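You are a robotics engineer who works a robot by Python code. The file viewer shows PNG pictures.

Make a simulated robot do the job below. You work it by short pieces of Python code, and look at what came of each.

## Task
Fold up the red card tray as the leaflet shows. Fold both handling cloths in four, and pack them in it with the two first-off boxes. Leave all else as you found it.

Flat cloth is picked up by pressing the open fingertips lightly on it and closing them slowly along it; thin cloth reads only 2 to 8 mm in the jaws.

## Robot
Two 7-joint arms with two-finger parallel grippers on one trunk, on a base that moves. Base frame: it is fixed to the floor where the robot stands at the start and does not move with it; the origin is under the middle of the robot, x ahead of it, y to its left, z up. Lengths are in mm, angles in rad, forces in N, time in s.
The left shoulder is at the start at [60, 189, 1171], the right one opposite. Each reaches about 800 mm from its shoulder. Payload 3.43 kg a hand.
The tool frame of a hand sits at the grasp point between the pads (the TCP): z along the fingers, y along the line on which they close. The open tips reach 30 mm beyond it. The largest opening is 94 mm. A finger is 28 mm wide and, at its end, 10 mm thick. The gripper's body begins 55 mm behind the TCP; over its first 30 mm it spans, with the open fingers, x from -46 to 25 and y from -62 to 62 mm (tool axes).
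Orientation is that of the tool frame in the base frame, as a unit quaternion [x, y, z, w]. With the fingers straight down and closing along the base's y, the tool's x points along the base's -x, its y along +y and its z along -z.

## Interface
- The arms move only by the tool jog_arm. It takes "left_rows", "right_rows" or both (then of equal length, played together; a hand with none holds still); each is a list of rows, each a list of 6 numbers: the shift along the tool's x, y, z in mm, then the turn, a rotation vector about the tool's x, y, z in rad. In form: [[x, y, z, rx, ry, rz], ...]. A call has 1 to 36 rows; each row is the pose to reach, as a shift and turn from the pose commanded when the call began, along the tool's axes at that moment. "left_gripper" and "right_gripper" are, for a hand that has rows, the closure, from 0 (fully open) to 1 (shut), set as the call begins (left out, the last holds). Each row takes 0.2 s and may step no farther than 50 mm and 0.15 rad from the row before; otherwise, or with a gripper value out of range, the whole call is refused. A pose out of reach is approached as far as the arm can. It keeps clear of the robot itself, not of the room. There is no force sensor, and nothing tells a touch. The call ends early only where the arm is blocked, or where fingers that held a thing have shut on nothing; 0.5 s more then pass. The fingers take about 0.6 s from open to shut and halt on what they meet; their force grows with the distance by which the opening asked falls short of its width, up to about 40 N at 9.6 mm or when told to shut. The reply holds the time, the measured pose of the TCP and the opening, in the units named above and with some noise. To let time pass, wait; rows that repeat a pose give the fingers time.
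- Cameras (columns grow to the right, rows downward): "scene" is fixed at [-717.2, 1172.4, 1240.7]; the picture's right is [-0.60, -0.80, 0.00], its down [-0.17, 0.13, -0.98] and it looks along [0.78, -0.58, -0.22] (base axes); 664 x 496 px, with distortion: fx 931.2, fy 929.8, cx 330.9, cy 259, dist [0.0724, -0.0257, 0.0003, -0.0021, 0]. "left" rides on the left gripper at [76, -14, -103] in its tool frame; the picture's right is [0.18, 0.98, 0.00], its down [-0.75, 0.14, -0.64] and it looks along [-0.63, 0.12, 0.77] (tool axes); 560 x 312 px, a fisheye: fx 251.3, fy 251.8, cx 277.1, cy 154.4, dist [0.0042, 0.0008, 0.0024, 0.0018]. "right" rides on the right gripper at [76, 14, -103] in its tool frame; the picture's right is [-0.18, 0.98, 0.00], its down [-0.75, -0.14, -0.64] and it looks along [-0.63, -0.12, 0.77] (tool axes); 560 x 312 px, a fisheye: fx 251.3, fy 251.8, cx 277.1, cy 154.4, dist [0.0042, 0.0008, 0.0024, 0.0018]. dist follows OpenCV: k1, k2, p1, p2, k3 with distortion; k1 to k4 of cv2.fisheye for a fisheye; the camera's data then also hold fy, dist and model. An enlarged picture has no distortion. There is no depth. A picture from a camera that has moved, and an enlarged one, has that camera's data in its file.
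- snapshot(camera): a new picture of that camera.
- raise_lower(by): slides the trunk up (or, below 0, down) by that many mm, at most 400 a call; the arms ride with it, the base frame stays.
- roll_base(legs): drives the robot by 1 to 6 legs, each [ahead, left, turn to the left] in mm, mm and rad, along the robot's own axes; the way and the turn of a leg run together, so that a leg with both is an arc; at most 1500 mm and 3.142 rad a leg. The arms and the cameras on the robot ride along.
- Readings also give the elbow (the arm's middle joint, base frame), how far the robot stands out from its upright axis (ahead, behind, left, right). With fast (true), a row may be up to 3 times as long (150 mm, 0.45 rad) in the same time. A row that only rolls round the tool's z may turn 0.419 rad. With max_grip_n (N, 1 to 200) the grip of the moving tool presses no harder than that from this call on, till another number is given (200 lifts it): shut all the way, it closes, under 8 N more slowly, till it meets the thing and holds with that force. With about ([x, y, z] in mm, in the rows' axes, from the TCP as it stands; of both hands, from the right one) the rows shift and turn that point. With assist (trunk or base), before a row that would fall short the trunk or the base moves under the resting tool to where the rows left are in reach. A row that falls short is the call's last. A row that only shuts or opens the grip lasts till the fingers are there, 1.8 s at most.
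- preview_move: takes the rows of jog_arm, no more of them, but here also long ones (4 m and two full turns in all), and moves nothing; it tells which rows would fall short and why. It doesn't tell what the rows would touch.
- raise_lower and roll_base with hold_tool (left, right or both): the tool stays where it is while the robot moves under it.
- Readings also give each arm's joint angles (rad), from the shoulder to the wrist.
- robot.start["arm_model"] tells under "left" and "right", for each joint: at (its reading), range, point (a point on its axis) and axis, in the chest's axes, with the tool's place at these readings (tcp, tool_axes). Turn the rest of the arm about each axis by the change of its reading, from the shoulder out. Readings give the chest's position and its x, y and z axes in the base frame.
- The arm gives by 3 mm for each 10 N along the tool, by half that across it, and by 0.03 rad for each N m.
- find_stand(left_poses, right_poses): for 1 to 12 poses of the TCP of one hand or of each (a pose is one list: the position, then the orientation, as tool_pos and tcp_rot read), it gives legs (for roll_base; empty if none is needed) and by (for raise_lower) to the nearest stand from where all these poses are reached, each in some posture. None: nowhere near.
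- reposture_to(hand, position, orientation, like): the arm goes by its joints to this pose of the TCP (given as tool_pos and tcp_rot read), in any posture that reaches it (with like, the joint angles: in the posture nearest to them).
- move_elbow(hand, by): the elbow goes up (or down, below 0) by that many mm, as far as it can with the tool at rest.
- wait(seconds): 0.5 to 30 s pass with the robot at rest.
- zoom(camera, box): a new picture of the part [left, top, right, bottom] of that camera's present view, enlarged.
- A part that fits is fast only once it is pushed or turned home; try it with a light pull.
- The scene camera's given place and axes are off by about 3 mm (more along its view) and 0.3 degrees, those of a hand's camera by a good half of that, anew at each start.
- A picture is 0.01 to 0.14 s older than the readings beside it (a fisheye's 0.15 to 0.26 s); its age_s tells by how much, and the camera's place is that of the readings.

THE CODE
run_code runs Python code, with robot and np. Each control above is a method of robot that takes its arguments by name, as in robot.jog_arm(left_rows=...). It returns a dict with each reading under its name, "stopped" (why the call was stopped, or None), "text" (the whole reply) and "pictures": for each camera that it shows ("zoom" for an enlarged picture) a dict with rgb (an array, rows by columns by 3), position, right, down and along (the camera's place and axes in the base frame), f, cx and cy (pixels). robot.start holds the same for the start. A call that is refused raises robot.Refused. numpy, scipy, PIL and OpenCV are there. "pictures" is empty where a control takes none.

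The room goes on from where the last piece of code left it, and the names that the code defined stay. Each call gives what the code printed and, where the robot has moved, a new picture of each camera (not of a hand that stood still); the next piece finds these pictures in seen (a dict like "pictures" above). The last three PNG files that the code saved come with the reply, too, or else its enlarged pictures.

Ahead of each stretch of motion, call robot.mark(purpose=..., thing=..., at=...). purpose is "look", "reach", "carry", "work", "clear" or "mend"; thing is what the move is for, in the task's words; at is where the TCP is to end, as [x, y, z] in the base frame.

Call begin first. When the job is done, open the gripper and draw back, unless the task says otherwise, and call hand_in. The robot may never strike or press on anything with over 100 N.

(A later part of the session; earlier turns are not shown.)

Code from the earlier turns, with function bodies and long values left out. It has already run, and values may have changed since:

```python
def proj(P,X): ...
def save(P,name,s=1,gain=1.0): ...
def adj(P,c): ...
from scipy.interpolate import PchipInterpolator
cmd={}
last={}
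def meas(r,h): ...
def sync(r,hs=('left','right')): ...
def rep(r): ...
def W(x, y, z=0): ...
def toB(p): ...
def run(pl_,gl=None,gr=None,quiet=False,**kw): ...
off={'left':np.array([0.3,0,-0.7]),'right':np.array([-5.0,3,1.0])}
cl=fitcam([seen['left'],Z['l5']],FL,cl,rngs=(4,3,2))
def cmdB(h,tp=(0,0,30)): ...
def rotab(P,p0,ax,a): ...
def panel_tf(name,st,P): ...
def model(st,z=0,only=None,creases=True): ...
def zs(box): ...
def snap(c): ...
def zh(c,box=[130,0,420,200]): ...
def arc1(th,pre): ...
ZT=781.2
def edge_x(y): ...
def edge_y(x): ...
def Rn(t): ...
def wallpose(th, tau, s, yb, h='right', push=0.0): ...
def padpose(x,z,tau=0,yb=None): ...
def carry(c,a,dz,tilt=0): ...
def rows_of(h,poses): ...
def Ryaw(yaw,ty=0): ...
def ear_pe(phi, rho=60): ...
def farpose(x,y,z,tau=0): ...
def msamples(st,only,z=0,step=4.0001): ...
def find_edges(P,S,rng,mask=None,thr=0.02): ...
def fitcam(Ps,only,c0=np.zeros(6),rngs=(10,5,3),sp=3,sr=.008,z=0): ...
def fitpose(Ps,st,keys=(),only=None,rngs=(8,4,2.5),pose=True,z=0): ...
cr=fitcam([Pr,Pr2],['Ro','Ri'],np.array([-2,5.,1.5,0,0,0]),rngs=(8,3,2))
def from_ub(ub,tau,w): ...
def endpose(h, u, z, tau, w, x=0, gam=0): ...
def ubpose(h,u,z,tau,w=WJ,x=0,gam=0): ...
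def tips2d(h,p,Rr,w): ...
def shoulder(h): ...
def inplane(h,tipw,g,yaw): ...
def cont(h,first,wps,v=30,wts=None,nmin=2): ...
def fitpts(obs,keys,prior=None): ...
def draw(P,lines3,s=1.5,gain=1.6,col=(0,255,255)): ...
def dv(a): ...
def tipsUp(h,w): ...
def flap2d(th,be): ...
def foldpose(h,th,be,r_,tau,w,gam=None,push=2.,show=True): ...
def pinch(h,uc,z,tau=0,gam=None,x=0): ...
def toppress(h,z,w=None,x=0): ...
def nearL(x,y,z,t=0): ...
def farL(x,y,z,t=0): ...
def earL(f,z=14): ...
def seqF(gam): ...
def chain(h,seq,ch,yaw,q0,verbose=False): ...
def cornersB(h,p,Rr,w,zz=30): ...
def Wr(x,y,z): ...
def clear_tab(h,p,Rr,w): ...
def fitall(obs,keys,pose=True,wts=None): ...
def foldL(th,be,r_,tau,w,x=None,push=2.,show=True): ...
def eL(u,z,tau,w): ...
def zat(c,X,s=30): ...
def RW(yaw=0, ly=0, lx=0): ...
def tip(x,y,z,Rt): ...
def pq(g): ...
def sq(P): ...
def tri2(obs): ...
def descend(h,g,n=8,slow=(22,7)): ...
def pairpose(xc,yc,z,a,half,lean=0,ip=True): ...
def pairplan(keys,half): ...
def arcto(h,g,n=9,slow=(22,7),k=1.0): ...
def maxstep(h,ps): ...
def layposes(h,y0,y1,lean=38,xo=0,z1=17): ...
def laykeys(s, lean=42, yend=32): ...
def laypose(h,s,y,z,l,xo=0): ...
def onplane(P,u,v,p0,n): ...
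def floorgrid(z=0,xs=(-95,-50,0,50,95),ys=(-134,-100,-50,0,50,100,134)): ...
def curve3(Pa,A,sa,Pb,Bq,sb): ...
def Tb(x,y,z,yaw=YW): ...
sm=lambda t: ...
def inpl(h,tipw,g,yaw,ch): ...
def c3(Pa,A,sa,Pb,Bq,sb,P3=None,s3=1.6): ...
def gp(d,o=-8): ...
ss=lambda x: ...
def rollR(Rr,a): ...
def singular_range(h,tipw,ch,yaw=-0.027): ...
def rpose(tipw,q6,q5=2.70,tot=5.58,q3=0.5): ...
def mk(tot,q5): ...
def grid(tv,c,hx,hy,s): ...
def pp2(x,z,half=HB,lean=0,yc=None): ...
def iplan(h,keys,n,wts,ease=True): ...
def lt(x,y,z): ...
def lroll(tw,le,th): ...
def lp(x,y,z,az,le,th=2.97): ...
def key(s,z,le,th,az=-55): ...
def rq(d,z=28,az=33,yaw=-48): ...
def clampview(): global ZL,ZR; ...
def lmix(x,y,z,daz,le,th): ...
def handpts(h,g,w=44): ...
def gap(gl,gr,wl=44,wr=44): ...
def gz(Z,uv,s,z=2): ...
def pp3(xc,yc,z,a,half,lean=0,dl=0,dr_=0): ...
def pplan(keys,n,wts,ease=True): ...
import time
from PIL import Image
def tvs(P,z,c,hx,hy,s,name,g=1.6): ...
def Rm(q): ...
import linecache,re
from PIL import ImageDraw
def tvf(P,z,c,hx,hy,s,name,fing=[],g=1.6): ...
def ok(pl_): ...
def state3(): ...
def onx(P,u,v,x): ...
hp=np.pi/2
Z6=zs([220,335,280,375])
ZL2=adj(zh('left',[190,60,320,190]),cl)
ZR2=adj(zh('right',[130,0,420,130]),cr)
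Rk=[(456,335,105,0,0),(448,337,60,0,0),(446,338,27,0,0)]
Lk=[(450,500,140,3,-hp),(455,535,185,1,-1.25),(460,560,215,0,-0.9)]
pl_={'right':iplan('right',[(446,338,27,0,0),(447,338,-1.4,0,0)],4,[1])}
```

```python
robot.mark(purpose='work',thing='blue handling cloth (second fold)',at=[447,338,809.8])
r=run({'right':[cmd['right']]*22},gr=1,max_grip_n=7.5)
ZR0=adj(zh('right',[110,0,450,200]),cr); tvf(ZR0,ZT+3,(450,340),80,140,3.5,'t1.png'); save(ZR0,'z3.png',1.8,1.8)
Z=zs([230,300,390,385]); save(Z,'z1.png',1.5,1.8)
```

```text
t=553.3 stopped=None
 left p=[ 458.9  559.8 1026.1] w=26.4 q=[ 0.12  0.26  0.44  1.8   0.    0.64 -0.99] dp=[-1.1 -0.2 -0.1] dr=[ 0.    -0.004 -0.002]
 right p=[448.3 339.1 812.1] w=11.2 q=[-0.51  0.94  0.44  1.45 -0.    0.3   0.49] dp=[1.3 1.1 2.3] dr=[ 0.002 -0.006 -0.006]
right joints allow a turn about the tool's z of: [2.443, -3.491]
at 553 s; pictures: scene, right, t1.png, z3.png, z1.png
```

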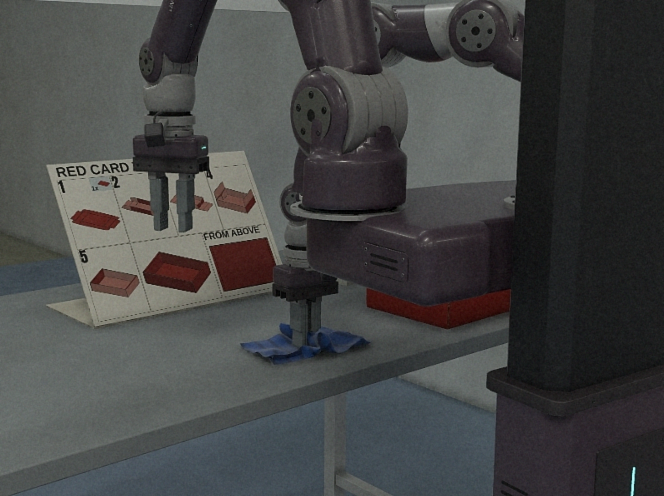

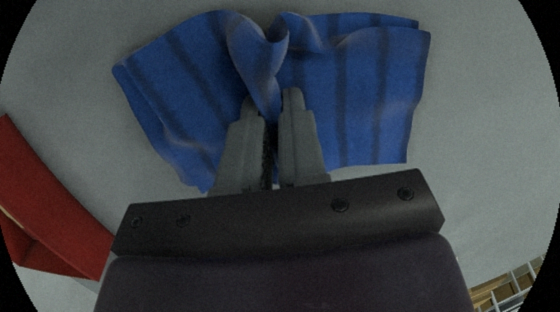

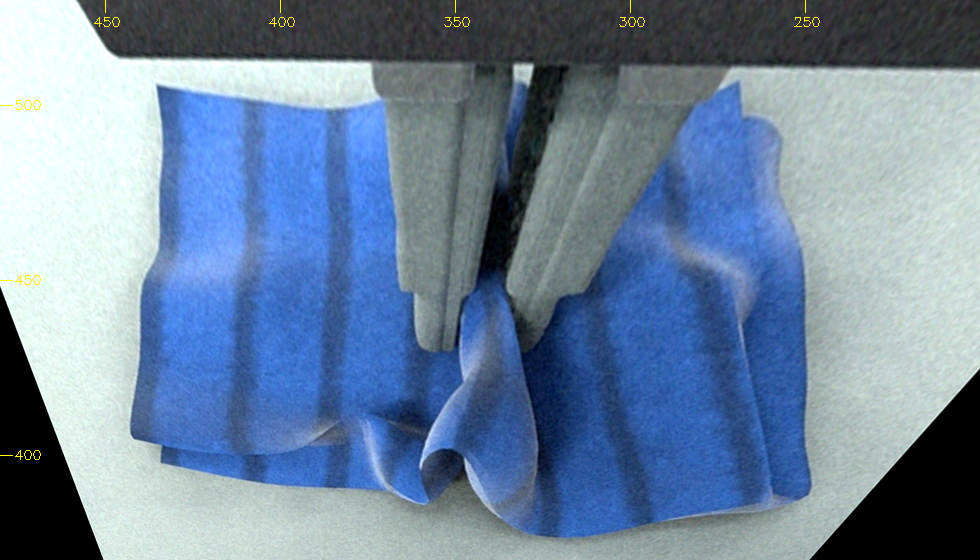

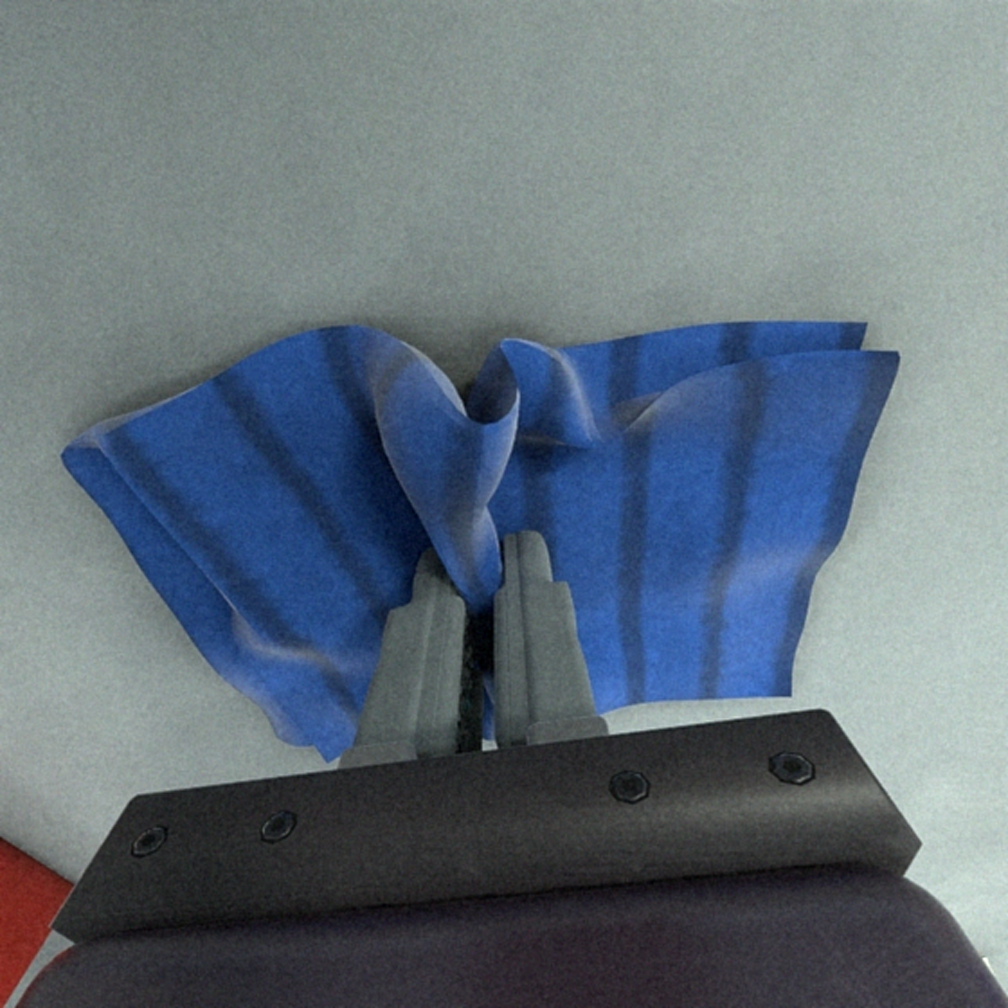

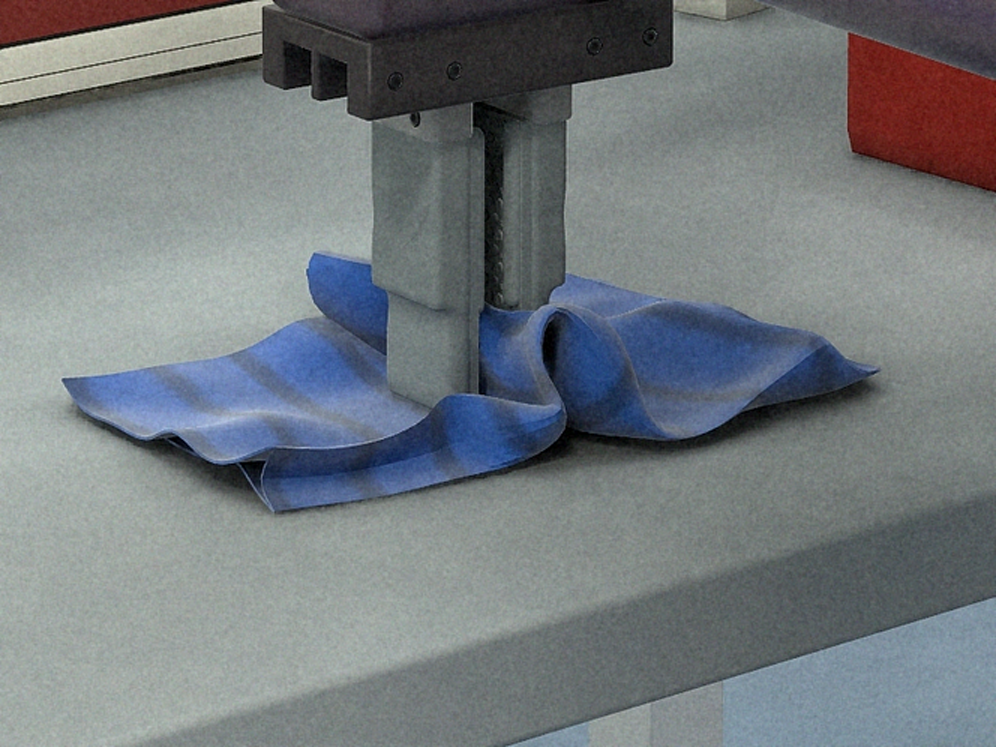

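```python
r=run({'right':[cmd['right']]*3},gr=1,max_grip_n=200)
ZR0=adj(zh('right',[235,60,315,160]),cr); save(ZR0,'z3.png',1.6,2.6)
Z=zs([275,315,330,362]); save(Z,'z1.png',1.5,2.2)
```

```text
t=554.0 stopped=None
 left p=[ 459.   559.9 1026.1] w=26.4 q=[ 0.12  0.26  0.44  1.8   0.    0.64 -0.99] dp=[-1.  -0.1 -0.1] dr=[-0.003 -0.005 -0.002]
 right p=[448.2 339.  812.1] w=6.0 q=[-0.51  0.94  0.45  1.45 -0.01  0.3   0.5 ] dp=[1.2 1.  2.3] dr=[ 0.002 -0.006 -0.006]
right joints allow a turn about the tool's z of: [2.443, -3.491]
at 554 s; pictures: scene, right, z3.png, z1.png
```

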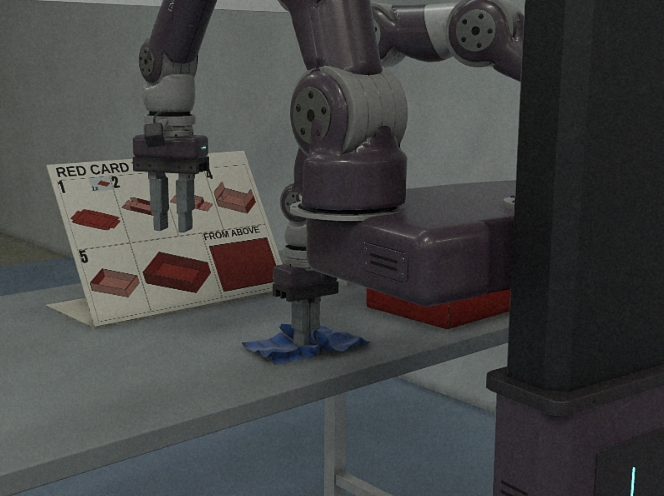

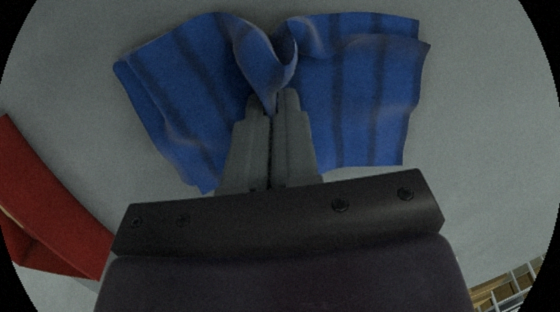

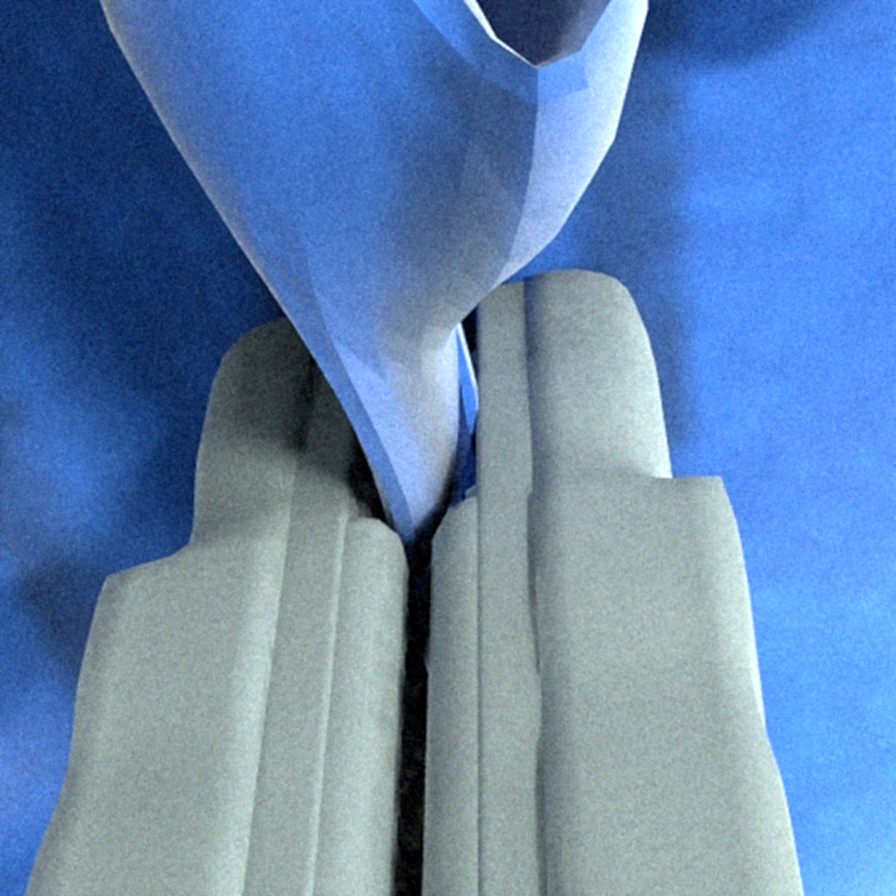

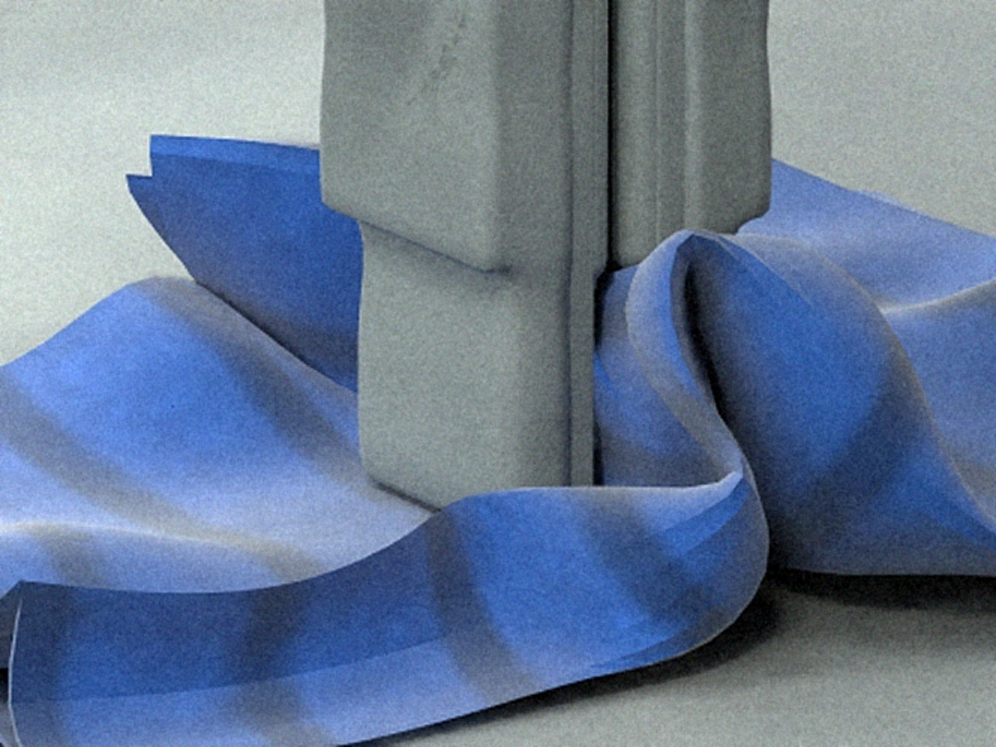

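```python
pl_={'right':[inplane('right',np.array([447,338,ZT+z]),0,0) for z in (1.5,4,10,19,28)]}
r=run(pl_)
ZR0=adj(zh('right',[110,0,450,200]),cr); save(ZR0,'z3.png',1.8,1.9)
Z=zs([240,295,380,380]); save(Z,'z1.png',1.5,2.0)
```

```text
t=555.4 stopped=None
 left p=[ 459.1  559.9 1026.1] w=26.4 q=[ 0.12  0.26  0.44  1.8   0.    0.64 -0.99] dp=[-0.9 -0.1 -0.1] dr=[ 0.    -0.004 -0.002]
 right p=[447.2 338.9 838.3] w=6.0 q=[-0.51  0.86  0.44  1.5  -0.01  0.33  0.49] dp=[ 0.2  0.9 -0.9] dr=[ 0.    -0.006 -0.006]
right joints allow a turn about the tool's z of: [2.443, -3.491]
at 557 s; pictures: scene, right, z3.png, z1.png
```

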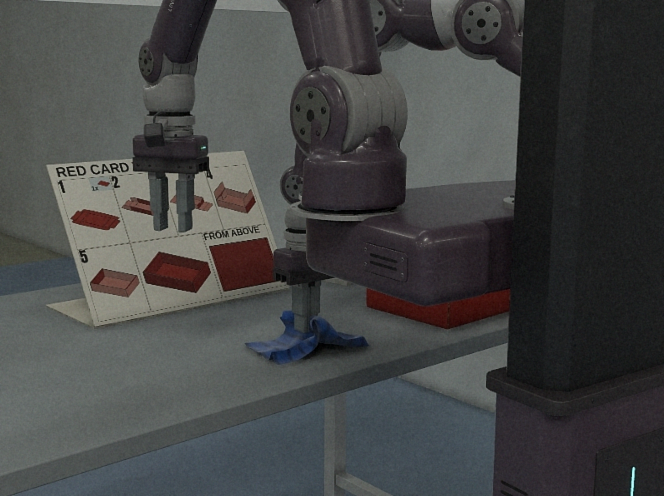

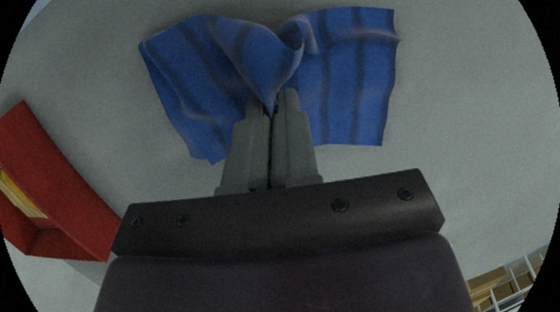

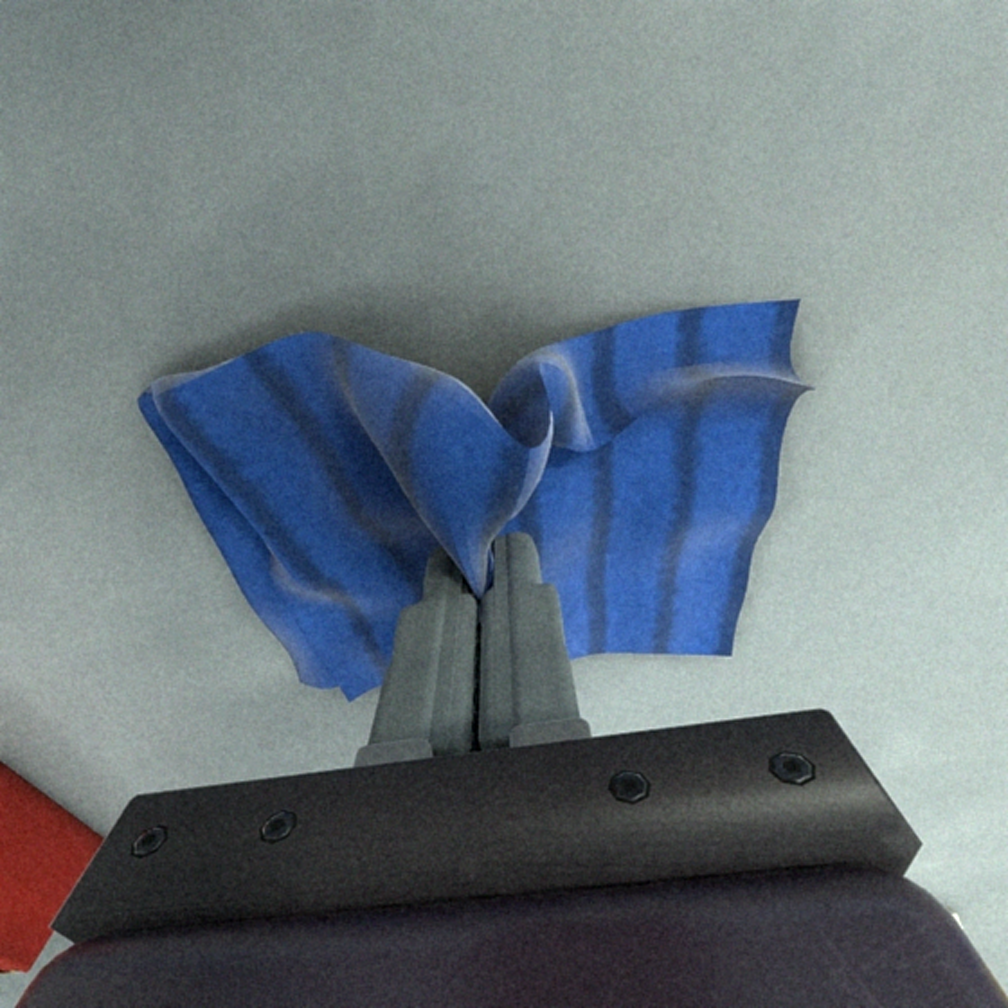

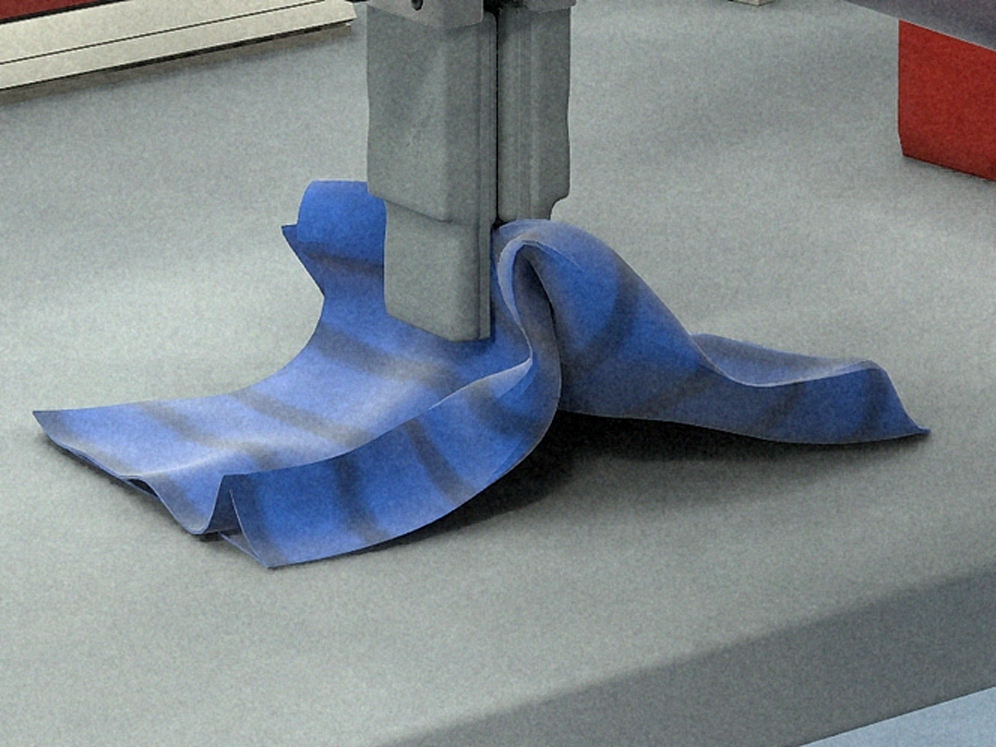

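```python
pl_={'right':iplan('right',[(447,338,28,0,0),(448,338,80,0,0.01),(452,337,135,0,0.05),(458,335,188,0,0.097)],9,[1,1,1])}
if ok(pl_):
    robot.mark(purpose='carry',thing='blue handling cloth',at=[float(v) for v in pl_['right'][-1][0]])
    r=run(pl_); time.sleep(1.0)
    ZR0=adj(zh('right',[170,0,390,170]),cr); save(ZR0,'z3.png',1.5,1.9)
    Z=zs([240,215,350,330]); save(Z,'z1.png',1.5,2.0)
    ZL=adj(zh('left',[40,40,220,220]),cl); save(ZL,'z2.png',1.5,2.0)
LK=[(186,178,0),(200,158,2),(190,138,7),(165,120,13),(139,107,20),(114,98,27),(92,89,33),(72,77,38),(57,60,41),(46,42,42),(37,27,42),(29,19,42),(6,19,42),(-3,29,42),(22,66,34),(18,140,12)]
seq=[laypose('right',1,y,z,l,0) for y,z,l in LK]
for bx,by in[(34,341),(45,200),(45,140),(45,80)]:
    Q,e,m=chain('right',seq,np.array([bx,by,1173.]),-0.027,np.array(r['right_joint angles'])); print(bx,by,round(e,1),np.round(m,2),'\n j5',Q[:,4].round(2),'\n j6',Q[:,5].round(2))
print(off)
```

```text
preview: every row is in reach [True]
t=561.6 stopped=None
 left p=[ 459.1  559.8 1026. ] w=26.4 q=[ 0.12  0.26  0.44  1.8   0.    0.64 -0.99] dp=[-0.9 -0.2 -0.2] dr=[ 0.    -0.004 -0.002]
 right p=[457.8 335.9 998.4] w=6.0 q=[-0.49  0.51  0.32  1.64 -0.    0.66  0.37] dp=[-0.2  0.9 -0.8] dr=[-0.002 -0.006 -0.003]
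right joints allow a turn about the tool's z of: [2.618, -3.316]
34 341 51.9 [1.59 0.75 0.2  0.82 2.23 0.03 1.81] 
 j5 [0.   0.07 0.24 0.39 0.49 0.54 0.58 0.62 0.64 0.63 0.63 0.62 0.59 0.58 0.53 0.24] 
 j6 [0.59 0.54 0.53 0.59 0.71 0.87 0.93 0.93 0.93 0.93 0.93 0.93 0.93 0.93 0.93 0.8 ]
45 200 11.0 [1.8  0.79 0.2  0.55 2.03 0.03 1.8 ] 
 j5 [0.   0.07 0.26 0.49 0.69 0.78 0.8  0.8  0.82 0.83 0.82 0.8  0.77 0.75 0.73 0.37] 
 j6 [0.61 0.56 0.5  0.49 0.57 0.68 0.8  0.9  0.93 0.93 0.93 0.93 0.93 0.93 0.83 0.58]
45 140 0.0 [1.74 0.85 0.56 0.7  1.94 0.03 1.82] 
 j5 [0.   0.06 0.23 0.49 0.73 0.86 0.91 0.92 0.92 0.91 0.89 0.88 0.85 0.84 0.86 0.41] 
 j6 [0.67 0.61 0.53 0.49 0.54 0.64 0.75 0.84 0.9  0.92 0.93 0.93 0.93 0.93 0.77 0.54]
45 80 0.0 [1.62 0.77 0.72 1.03 1.82 0.04 1.88] 
 j5 [0.   0.05 0.2  0.45 0.73 0.92 1.   1.03 1.04 1.03 1.02 1.   0.95 0.93 0.91 0.38] 
 j6 [0.74 0.69 0.58 0.51 0.52 0.61 0.7  0.79 0.85 0.87 0.87 0.88 0.9  0.92 0.77 0.59]
{'left': array([ 0.3,  0. , -2.5]), 'right': array([-1.,  1.,  1.])}
at 564 s; pictures: scene, right, z3.png, z1.png, z2.png
```

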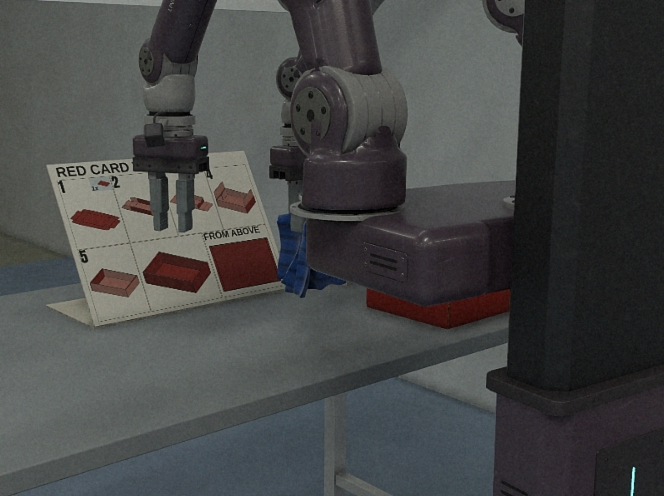

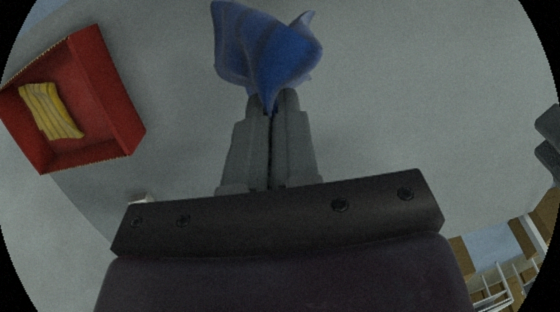

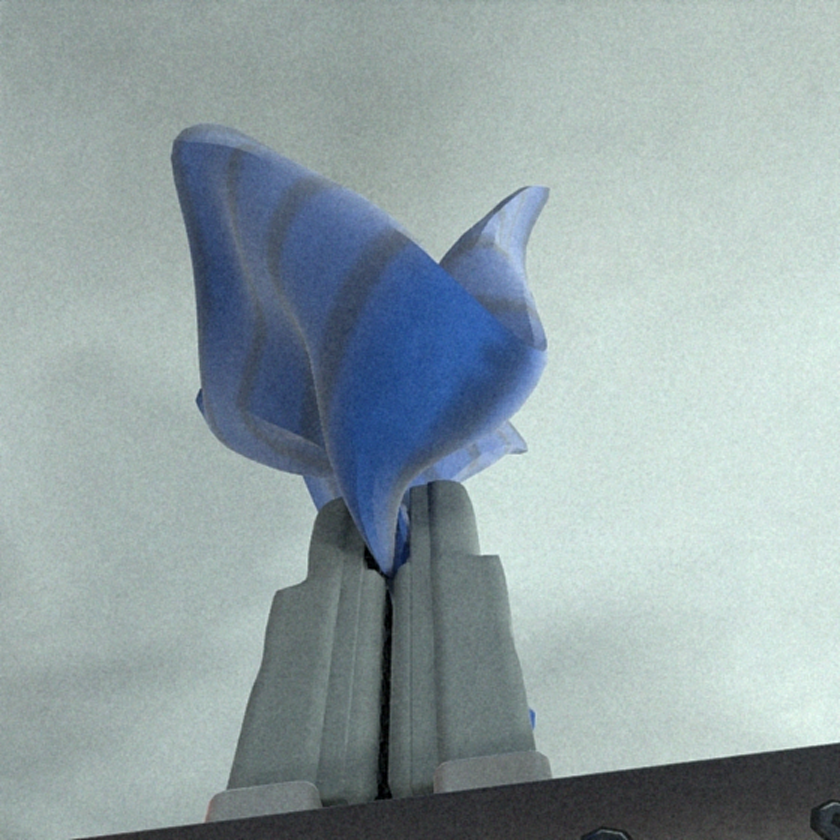

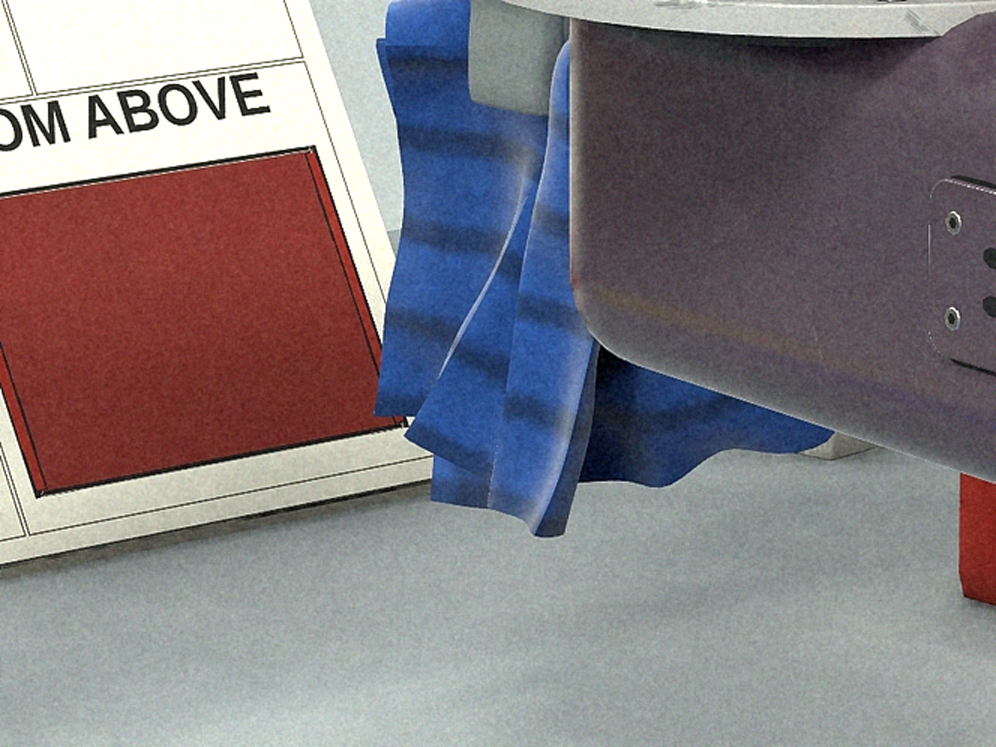

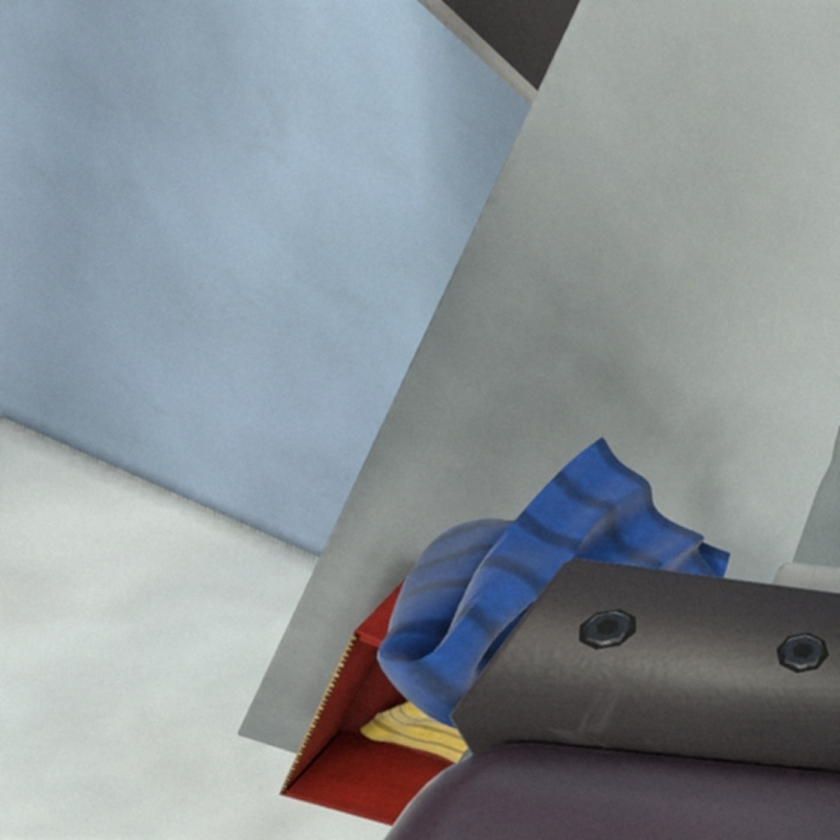

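```python
robot.mark(purpose='carry',thing='blue handling cloth',at=[463,121,998])
r=robot.roll_base(legs=[[11,-215,0]]); sync(r); last['r']=r; rep(r); print(r['chest position'],[k_ for k_ in r.keys()])
time.sleep(1.0)
ZR0=adj(snap('right'),cr); save(ZR0,'z3.png',1.8,1.6)
ZL=adj(snap('left'),cl); save(ZL,'z2.png',1.8,1.6)
```

```text
t=565.9 stopped=None
 left p=[ 463.2  344.9 1026.4] w=26.4 q=[ 0.12  0.26  0.44  1.8   0.    0.64 -0.99] dp=[0. 0. 0.] dr=[0. 0. 0.]
 right p=[462.7 120.7 998.6] w=6.0 q=[-0.49  0.51  0.32  1.64 -0.    0.66  0.37] dp=[0. 0. 0.] dr=[0. 0. 0.]
[38.1, 126.8, 1175.4] ['stopped', 'text', 'time_s', 'left_tool_pos', 'left_tcp_rot', 'left_gripper_width', 'left_joint angles', 'left_elbow', 'right_tool_pos', 'right_tcp_rot', 'right_gripper_width', 'right_joint angles', 'right_elbow', 'trunk travel left (down, up)', 'robot x, y, heading', 'stands out', 'chest position', 'chest axes', 'pictures']
at 567 s; pictures: scene, right, left, z3.png, z2.png
```

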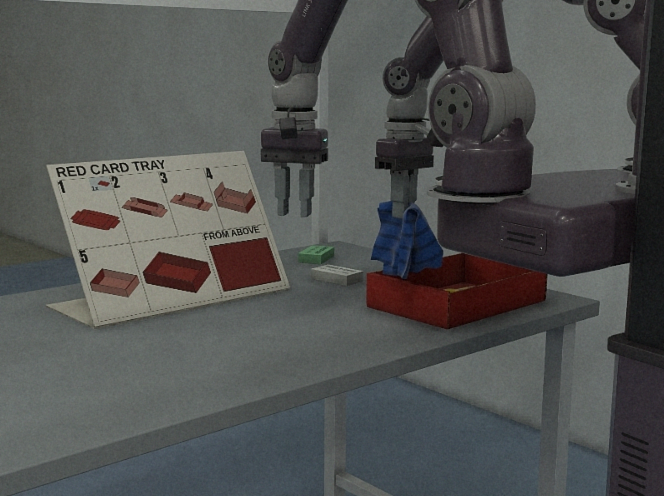

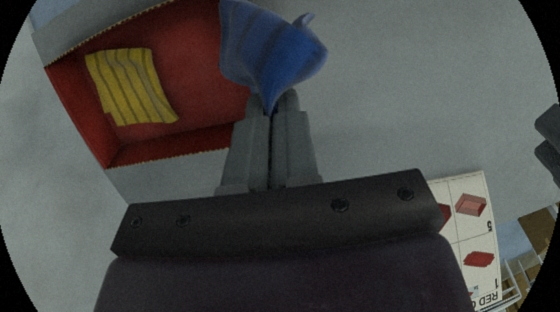

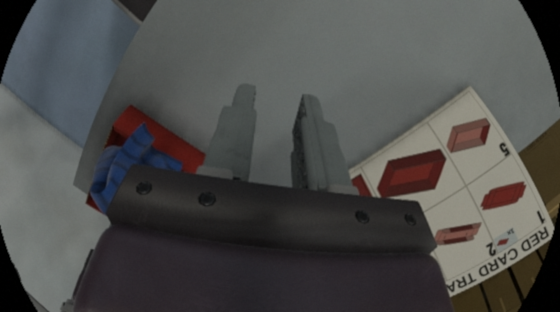

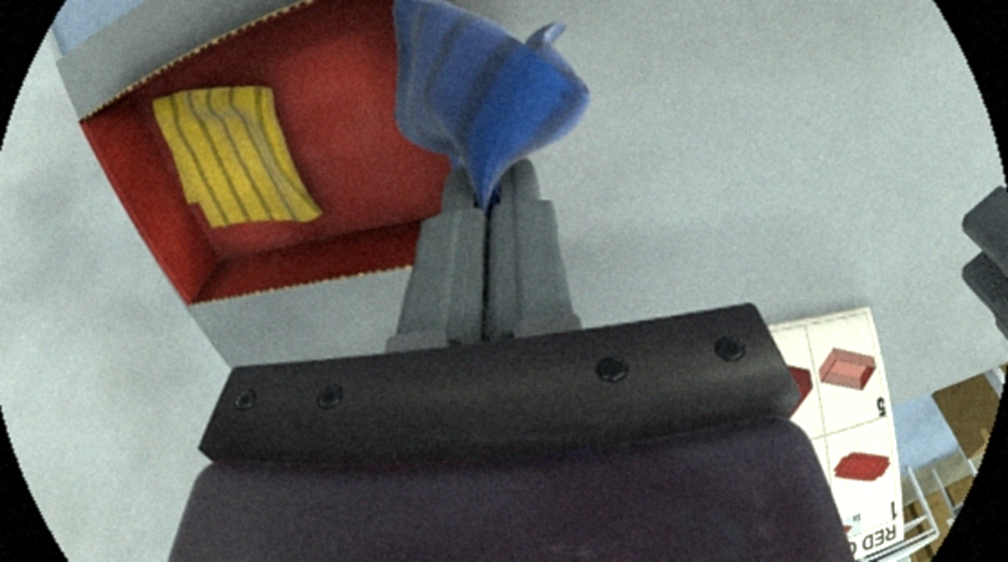

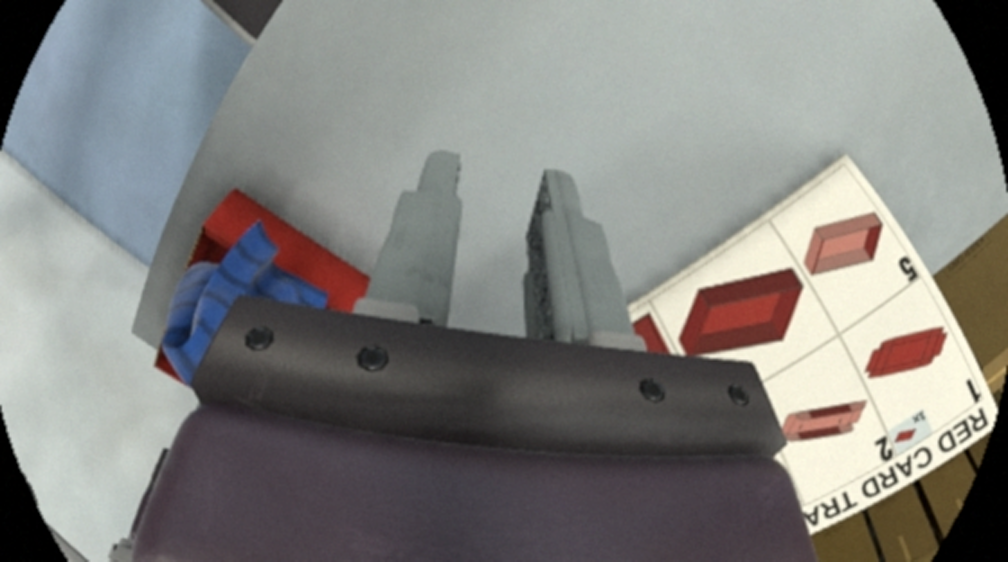

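```python
Z=zs([350,185,560,342]); ZR=adj(zh('right',[20,0,340,190]),cr); ZL=adj(zh('left',[60,80,240,230]),cl)
def ov(P,name,s,g,pts):
    im=Image.fromarray(np.clip(P['rgb'].astype(float)*g,0,255).astype(np.uint8)); im=im.resize((int(im.width*s),int(im.height*s)),Image.LANCZOS); d=ImageDraw.Draw(im)
    for X in pts:
        u,v=proj(P,X)[0]*s; d.ellipse([u-3,v-3,u+3,v+3],outline=(0,255,0))
    im.save(name)
pts=[W(sx*95,sy*134,z) for sx in(1,-1) for sy in(1,-1) for z in(0,63)]
ov(Z,'z1.png',1.5,1.7,pts); ov(ZR,'z3.png',1.7,1.6,pts); ov(ZL,'z2.png',1.5,1.8,pts)
print(r['robot x, y, heading'], toB(cmd['right'][0]+cmd['right'][1]@[0,0,30]))
```

```text
[40.3, 126.3, -0.027] [-10.007 167.12  184.4  ]
at 570 s; pictures: z1.png, z3.png, z2.png
```

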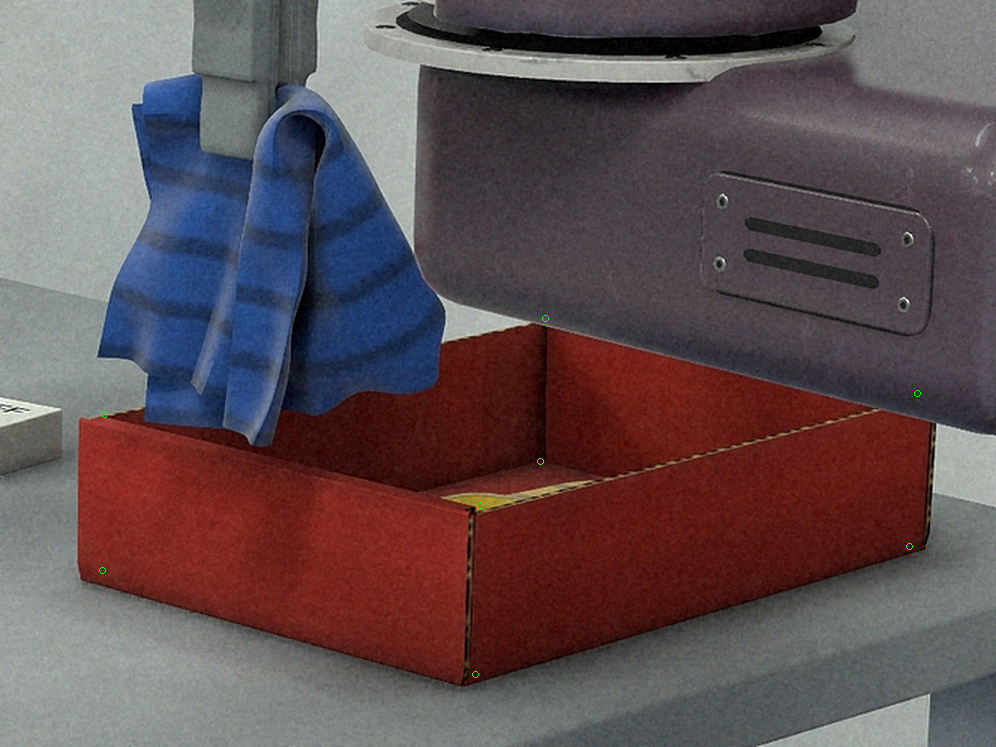

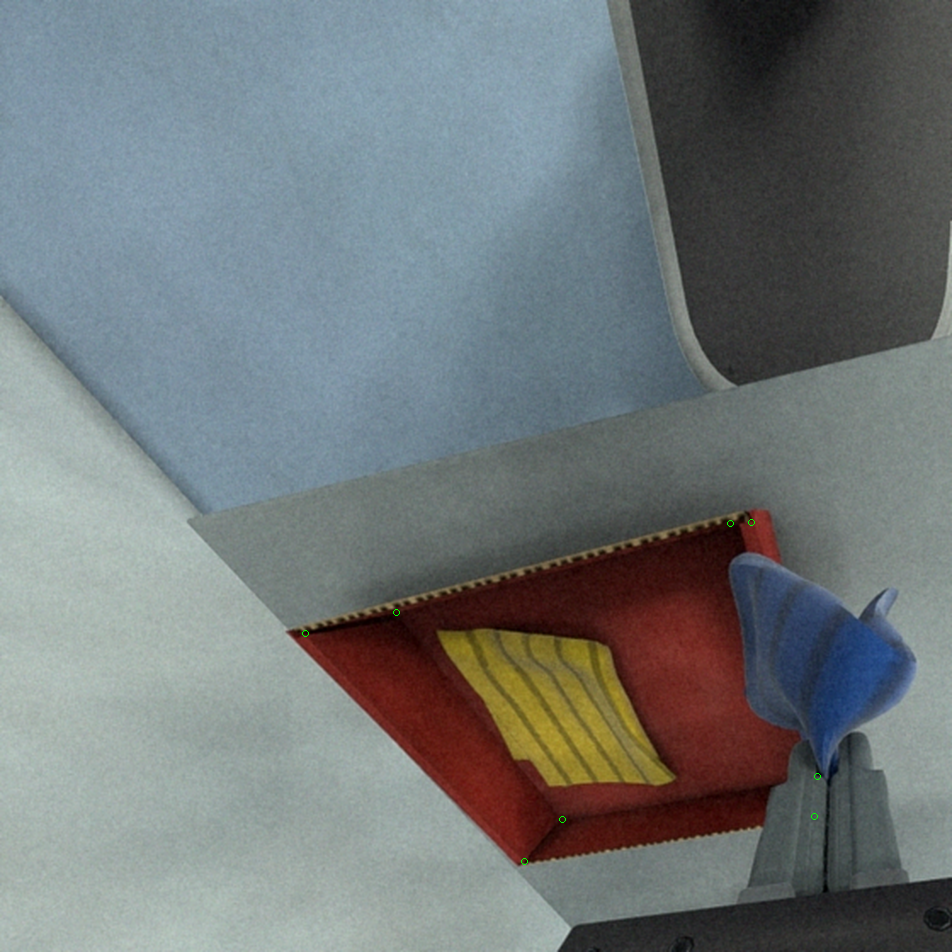

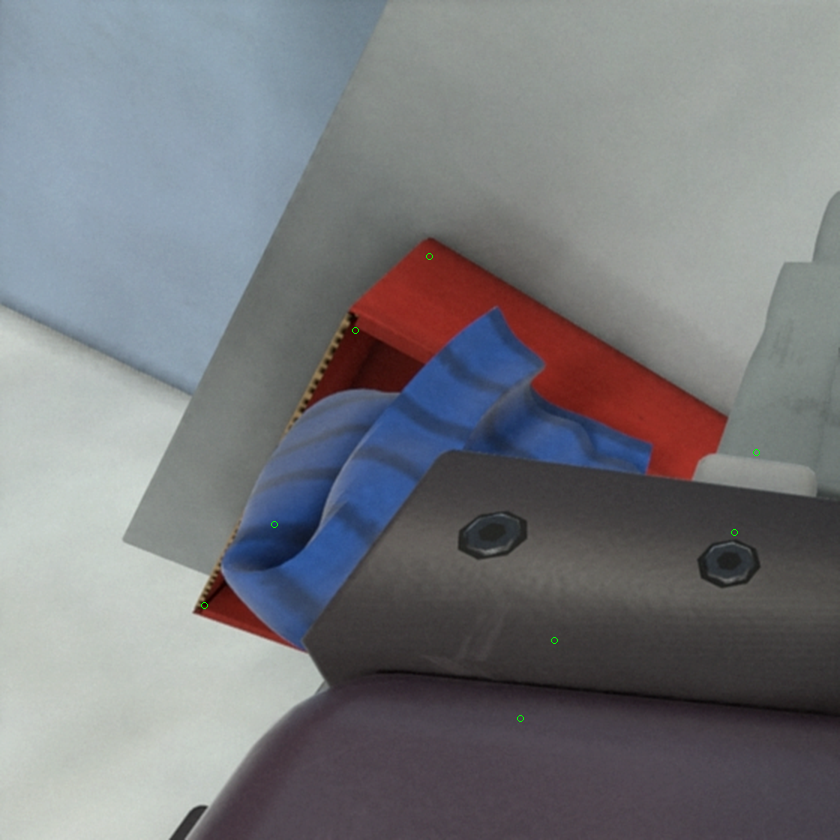

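```python
for nm,obs in [('lead near',[(Z,437/1.5,385/1.5),(ZR,737/1.7,558/1.7)]),('trail near',[(Z,265/1.5,445/1.5),(ZR,890/1.7,590/1.7),(ZL,497/1.5,306/1.5)]),('trail far',[(Z,98/1.5,357/1.5),(ZL,652/1.5,443/1.5)]),('ridge near',[(Z,305/1.5,108/1.5),(ZL,225/1.5,570/1.5)])]:
    X,e=tri2(obs); print(nm,np.round(toB(X),1),round(e,1))
LK=[(167,184.4,0,-10),(192,176,0,-8),(204,156,2,-6),(192,137,7,-4),(165,120,13,-2),(139,107,20,0),(114,98,27,1),(92,89,33,2),(72,77,38,3),(57,60,41,4),(46,42,42,4),(37,27,42,4),(29,19,42,4)]
def lplan(keys,n,wts,ease=True):
    K_=np.array(keys,float);s=np.r_[0,np.cumsum(wts)];s=s/s[-1];t=np.arange(1,n+1)/n
    if ease:t=0.6*t+0.4*(3*t**2-2*t**3)
    return [laypose('right',1,*v) for v in PchipInterpolator(s,K_)(np.clip(t,0,1))]
KA=np.array(LK); w_=np.hypot(np.diff(KA[:,0]),np.diff(KA[:,1]))
seq=lplan(LK,22,w_); ok({'right':seq+[laypose('right',1,6,19,42,4),laypose('right',1,-3,29,42,4)]})
print([round(gap(cmd['left'],b,26,6)) for b in seq])
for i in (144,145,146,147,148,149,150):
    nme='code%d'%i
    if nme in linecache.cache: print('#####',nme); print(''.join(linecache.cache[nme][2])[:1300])
```

```text
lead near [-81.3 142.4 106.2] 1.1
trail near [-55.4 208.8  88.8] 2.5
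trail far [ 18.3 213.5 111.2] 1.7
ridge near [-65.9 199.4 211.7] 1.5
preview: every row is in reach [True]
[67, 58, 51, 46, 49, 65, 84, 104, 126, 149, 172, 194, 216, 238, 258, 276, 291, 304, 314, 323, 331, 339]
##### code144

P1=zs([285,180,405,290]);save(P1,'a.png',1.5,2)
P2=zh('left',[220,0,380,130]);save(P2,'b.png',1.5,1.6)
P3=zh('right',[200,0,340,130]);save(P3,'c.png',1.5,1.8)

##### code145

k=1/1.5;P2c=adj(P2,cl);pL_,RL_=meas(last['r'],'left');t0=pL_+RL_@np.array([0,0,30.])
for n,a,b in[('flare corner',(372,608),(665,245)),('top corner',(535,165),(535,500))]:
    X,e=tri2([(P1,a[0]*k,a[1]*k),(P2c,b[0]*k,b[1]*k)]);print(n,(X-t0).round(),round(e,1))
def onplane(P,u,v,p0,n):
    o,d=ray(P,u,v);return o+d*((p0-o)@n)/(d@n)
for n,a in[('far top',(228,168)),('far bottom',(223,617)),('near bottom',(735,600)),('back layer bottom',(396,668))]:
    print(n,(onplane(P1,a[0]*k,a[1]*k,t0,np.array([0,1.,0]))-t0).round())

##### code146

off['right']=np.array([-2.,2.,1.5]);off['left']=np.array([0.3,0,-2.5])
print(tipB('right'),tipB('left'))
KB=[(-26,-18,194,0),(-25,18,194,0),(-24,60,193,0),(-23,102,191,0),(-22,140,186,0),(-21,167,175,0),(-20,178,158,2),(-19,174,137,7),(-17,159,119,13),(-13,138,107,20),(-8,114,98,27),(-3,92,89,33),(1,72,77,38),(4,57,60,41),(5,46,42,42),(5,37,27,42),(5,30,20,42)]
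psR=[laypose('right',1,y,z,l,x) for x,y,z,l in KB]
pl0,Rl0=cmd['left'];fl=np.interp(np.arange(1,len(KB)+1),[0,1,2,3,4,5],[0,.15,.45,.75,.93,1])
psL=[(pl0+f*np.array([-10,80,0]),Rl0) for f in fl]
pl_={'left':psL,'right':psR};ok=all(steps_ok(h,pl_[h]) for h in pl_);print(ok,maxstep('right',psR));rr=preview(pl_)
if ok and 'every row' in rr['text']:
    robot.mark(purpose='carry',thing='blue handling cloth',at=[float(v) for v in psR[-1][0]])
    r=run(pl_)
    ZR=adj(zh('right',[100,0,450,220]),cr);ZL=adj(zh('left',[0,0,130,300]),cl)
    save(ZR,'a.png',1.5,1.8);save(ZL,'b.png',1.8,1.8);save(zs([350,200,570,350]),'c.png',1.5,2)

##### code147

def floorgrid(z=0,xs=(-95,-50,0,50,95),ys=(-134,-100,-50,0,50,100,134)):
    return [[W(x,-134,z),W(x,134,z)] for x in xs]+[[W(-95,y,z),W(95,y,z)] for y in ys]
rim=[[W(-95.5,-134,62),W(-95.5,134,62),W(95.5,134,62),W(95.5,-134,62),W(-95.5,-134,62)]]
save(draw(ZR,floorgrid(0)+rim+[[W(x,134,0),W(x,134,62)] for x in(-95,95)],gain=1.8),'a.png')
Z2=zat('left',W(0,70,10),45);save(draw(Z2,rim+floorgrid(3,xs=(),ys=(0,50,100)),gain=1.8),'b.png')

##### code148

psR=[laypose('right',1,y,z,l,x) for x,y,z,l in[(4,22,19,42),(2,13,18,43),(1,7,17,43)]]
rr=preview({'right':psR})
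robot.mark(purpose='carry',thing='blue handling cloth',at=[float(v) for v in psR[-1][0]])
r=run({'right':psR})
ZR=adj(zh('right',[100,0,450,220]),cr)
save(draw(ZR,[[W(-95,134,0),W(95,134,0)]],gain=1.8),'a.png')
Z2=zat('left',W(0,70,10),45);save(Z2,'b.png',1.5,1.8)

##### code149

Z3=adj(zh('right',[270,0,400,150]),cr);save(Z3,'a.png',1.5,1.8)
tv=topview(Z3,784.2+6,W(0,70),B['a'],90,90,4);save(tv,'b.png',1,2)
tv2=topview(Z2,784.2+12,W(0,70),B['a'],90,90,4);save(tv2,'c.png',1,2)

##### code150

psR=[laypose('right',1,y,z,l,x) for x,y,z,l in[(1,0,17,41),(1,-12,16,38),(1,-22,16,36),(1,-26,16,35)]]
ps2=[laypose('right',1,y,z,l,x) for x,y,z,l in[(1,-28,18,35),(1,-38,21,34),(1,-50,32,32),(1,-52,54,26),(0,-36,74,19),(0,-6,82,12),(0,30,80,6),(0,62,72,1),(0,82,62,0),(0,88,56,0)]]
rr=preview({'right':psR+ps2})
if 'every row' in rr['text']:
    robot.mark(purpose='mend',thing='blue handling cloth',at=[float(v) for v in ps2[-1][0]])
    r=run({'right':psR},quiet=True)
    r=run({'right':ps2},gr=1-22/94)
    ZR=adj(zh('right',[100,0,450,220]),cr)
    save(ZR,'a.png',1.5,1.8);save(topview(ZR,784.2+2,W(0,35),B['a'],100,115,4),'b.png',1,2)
at 573 s; pictures: scene
```

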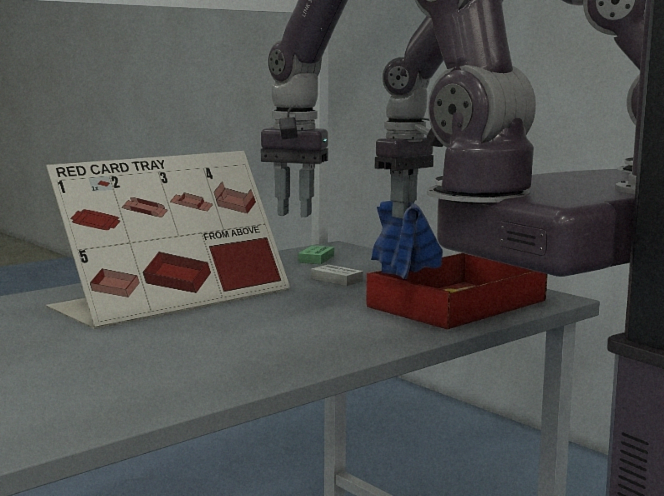

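```python
LK=[(167,184.4,0,-10),(189,174,0,-4),(199,150,2,2),(188,127,7,7),(165,111,13,10),(139,101,20,11),(114,94,27,11),(92,86,33,11),(72,75,38,11),(56,59,41,11),(44,41,42,11),(35,27,42,11),(27,20,42,11)]
KA=np.array(LK); w_=np.hypot(np.diff(KA[:,0]),np.diff(KA[:,1]))
seq=lplan(LK,23,w_); pl_={'right':seq}
print([round(gap(cmd['left'],b,26,6)) for b in seq][:8])
if ok(pl_):
    robot.mark(purpose='carry',thing='blue handling cloth',at=[float(v) for v in seq[-1][0]])
    r=run(pl_)
    ZR=adj(zh('right',[190,0,450,200]),cr); save(ZR,'z3.png',1.6,2.0)
    ZL=adj(zh('left',[70,80,220,220]),cl); save(ZL,'z2.png',1.5,2.0)
    Z=zs([350,185,560,342]); save(Z,'z1.png',1.5,1.8)
```

```text
[68, 60, 55, 52, 54, 64, 81, 99]
preview: every row is in reach [True]
t=581.0 stopped=None
 left p=[ 463.1  345.2 1026.4] w=26.4 q=[ 0.12  0.26  0.44  1.8   0.    0.64 -0.99] dp=[-0.1  0.3  0. ] dr=[0. 0. 0.]
 right p=[500.9 -37.4 826. ] w=5.6 q=[ 0.22  1.05  0.56  1.11  0.89  0.94 -1.09] dp=[0.5 0.2 0.5] dr=[-0.002  0.001  0.001]
right joints allow a turn about the tool's z of: [4.189, -1.92]
at 582 s; pictures: scene, right, z3.png, z2.png, z1.png
```

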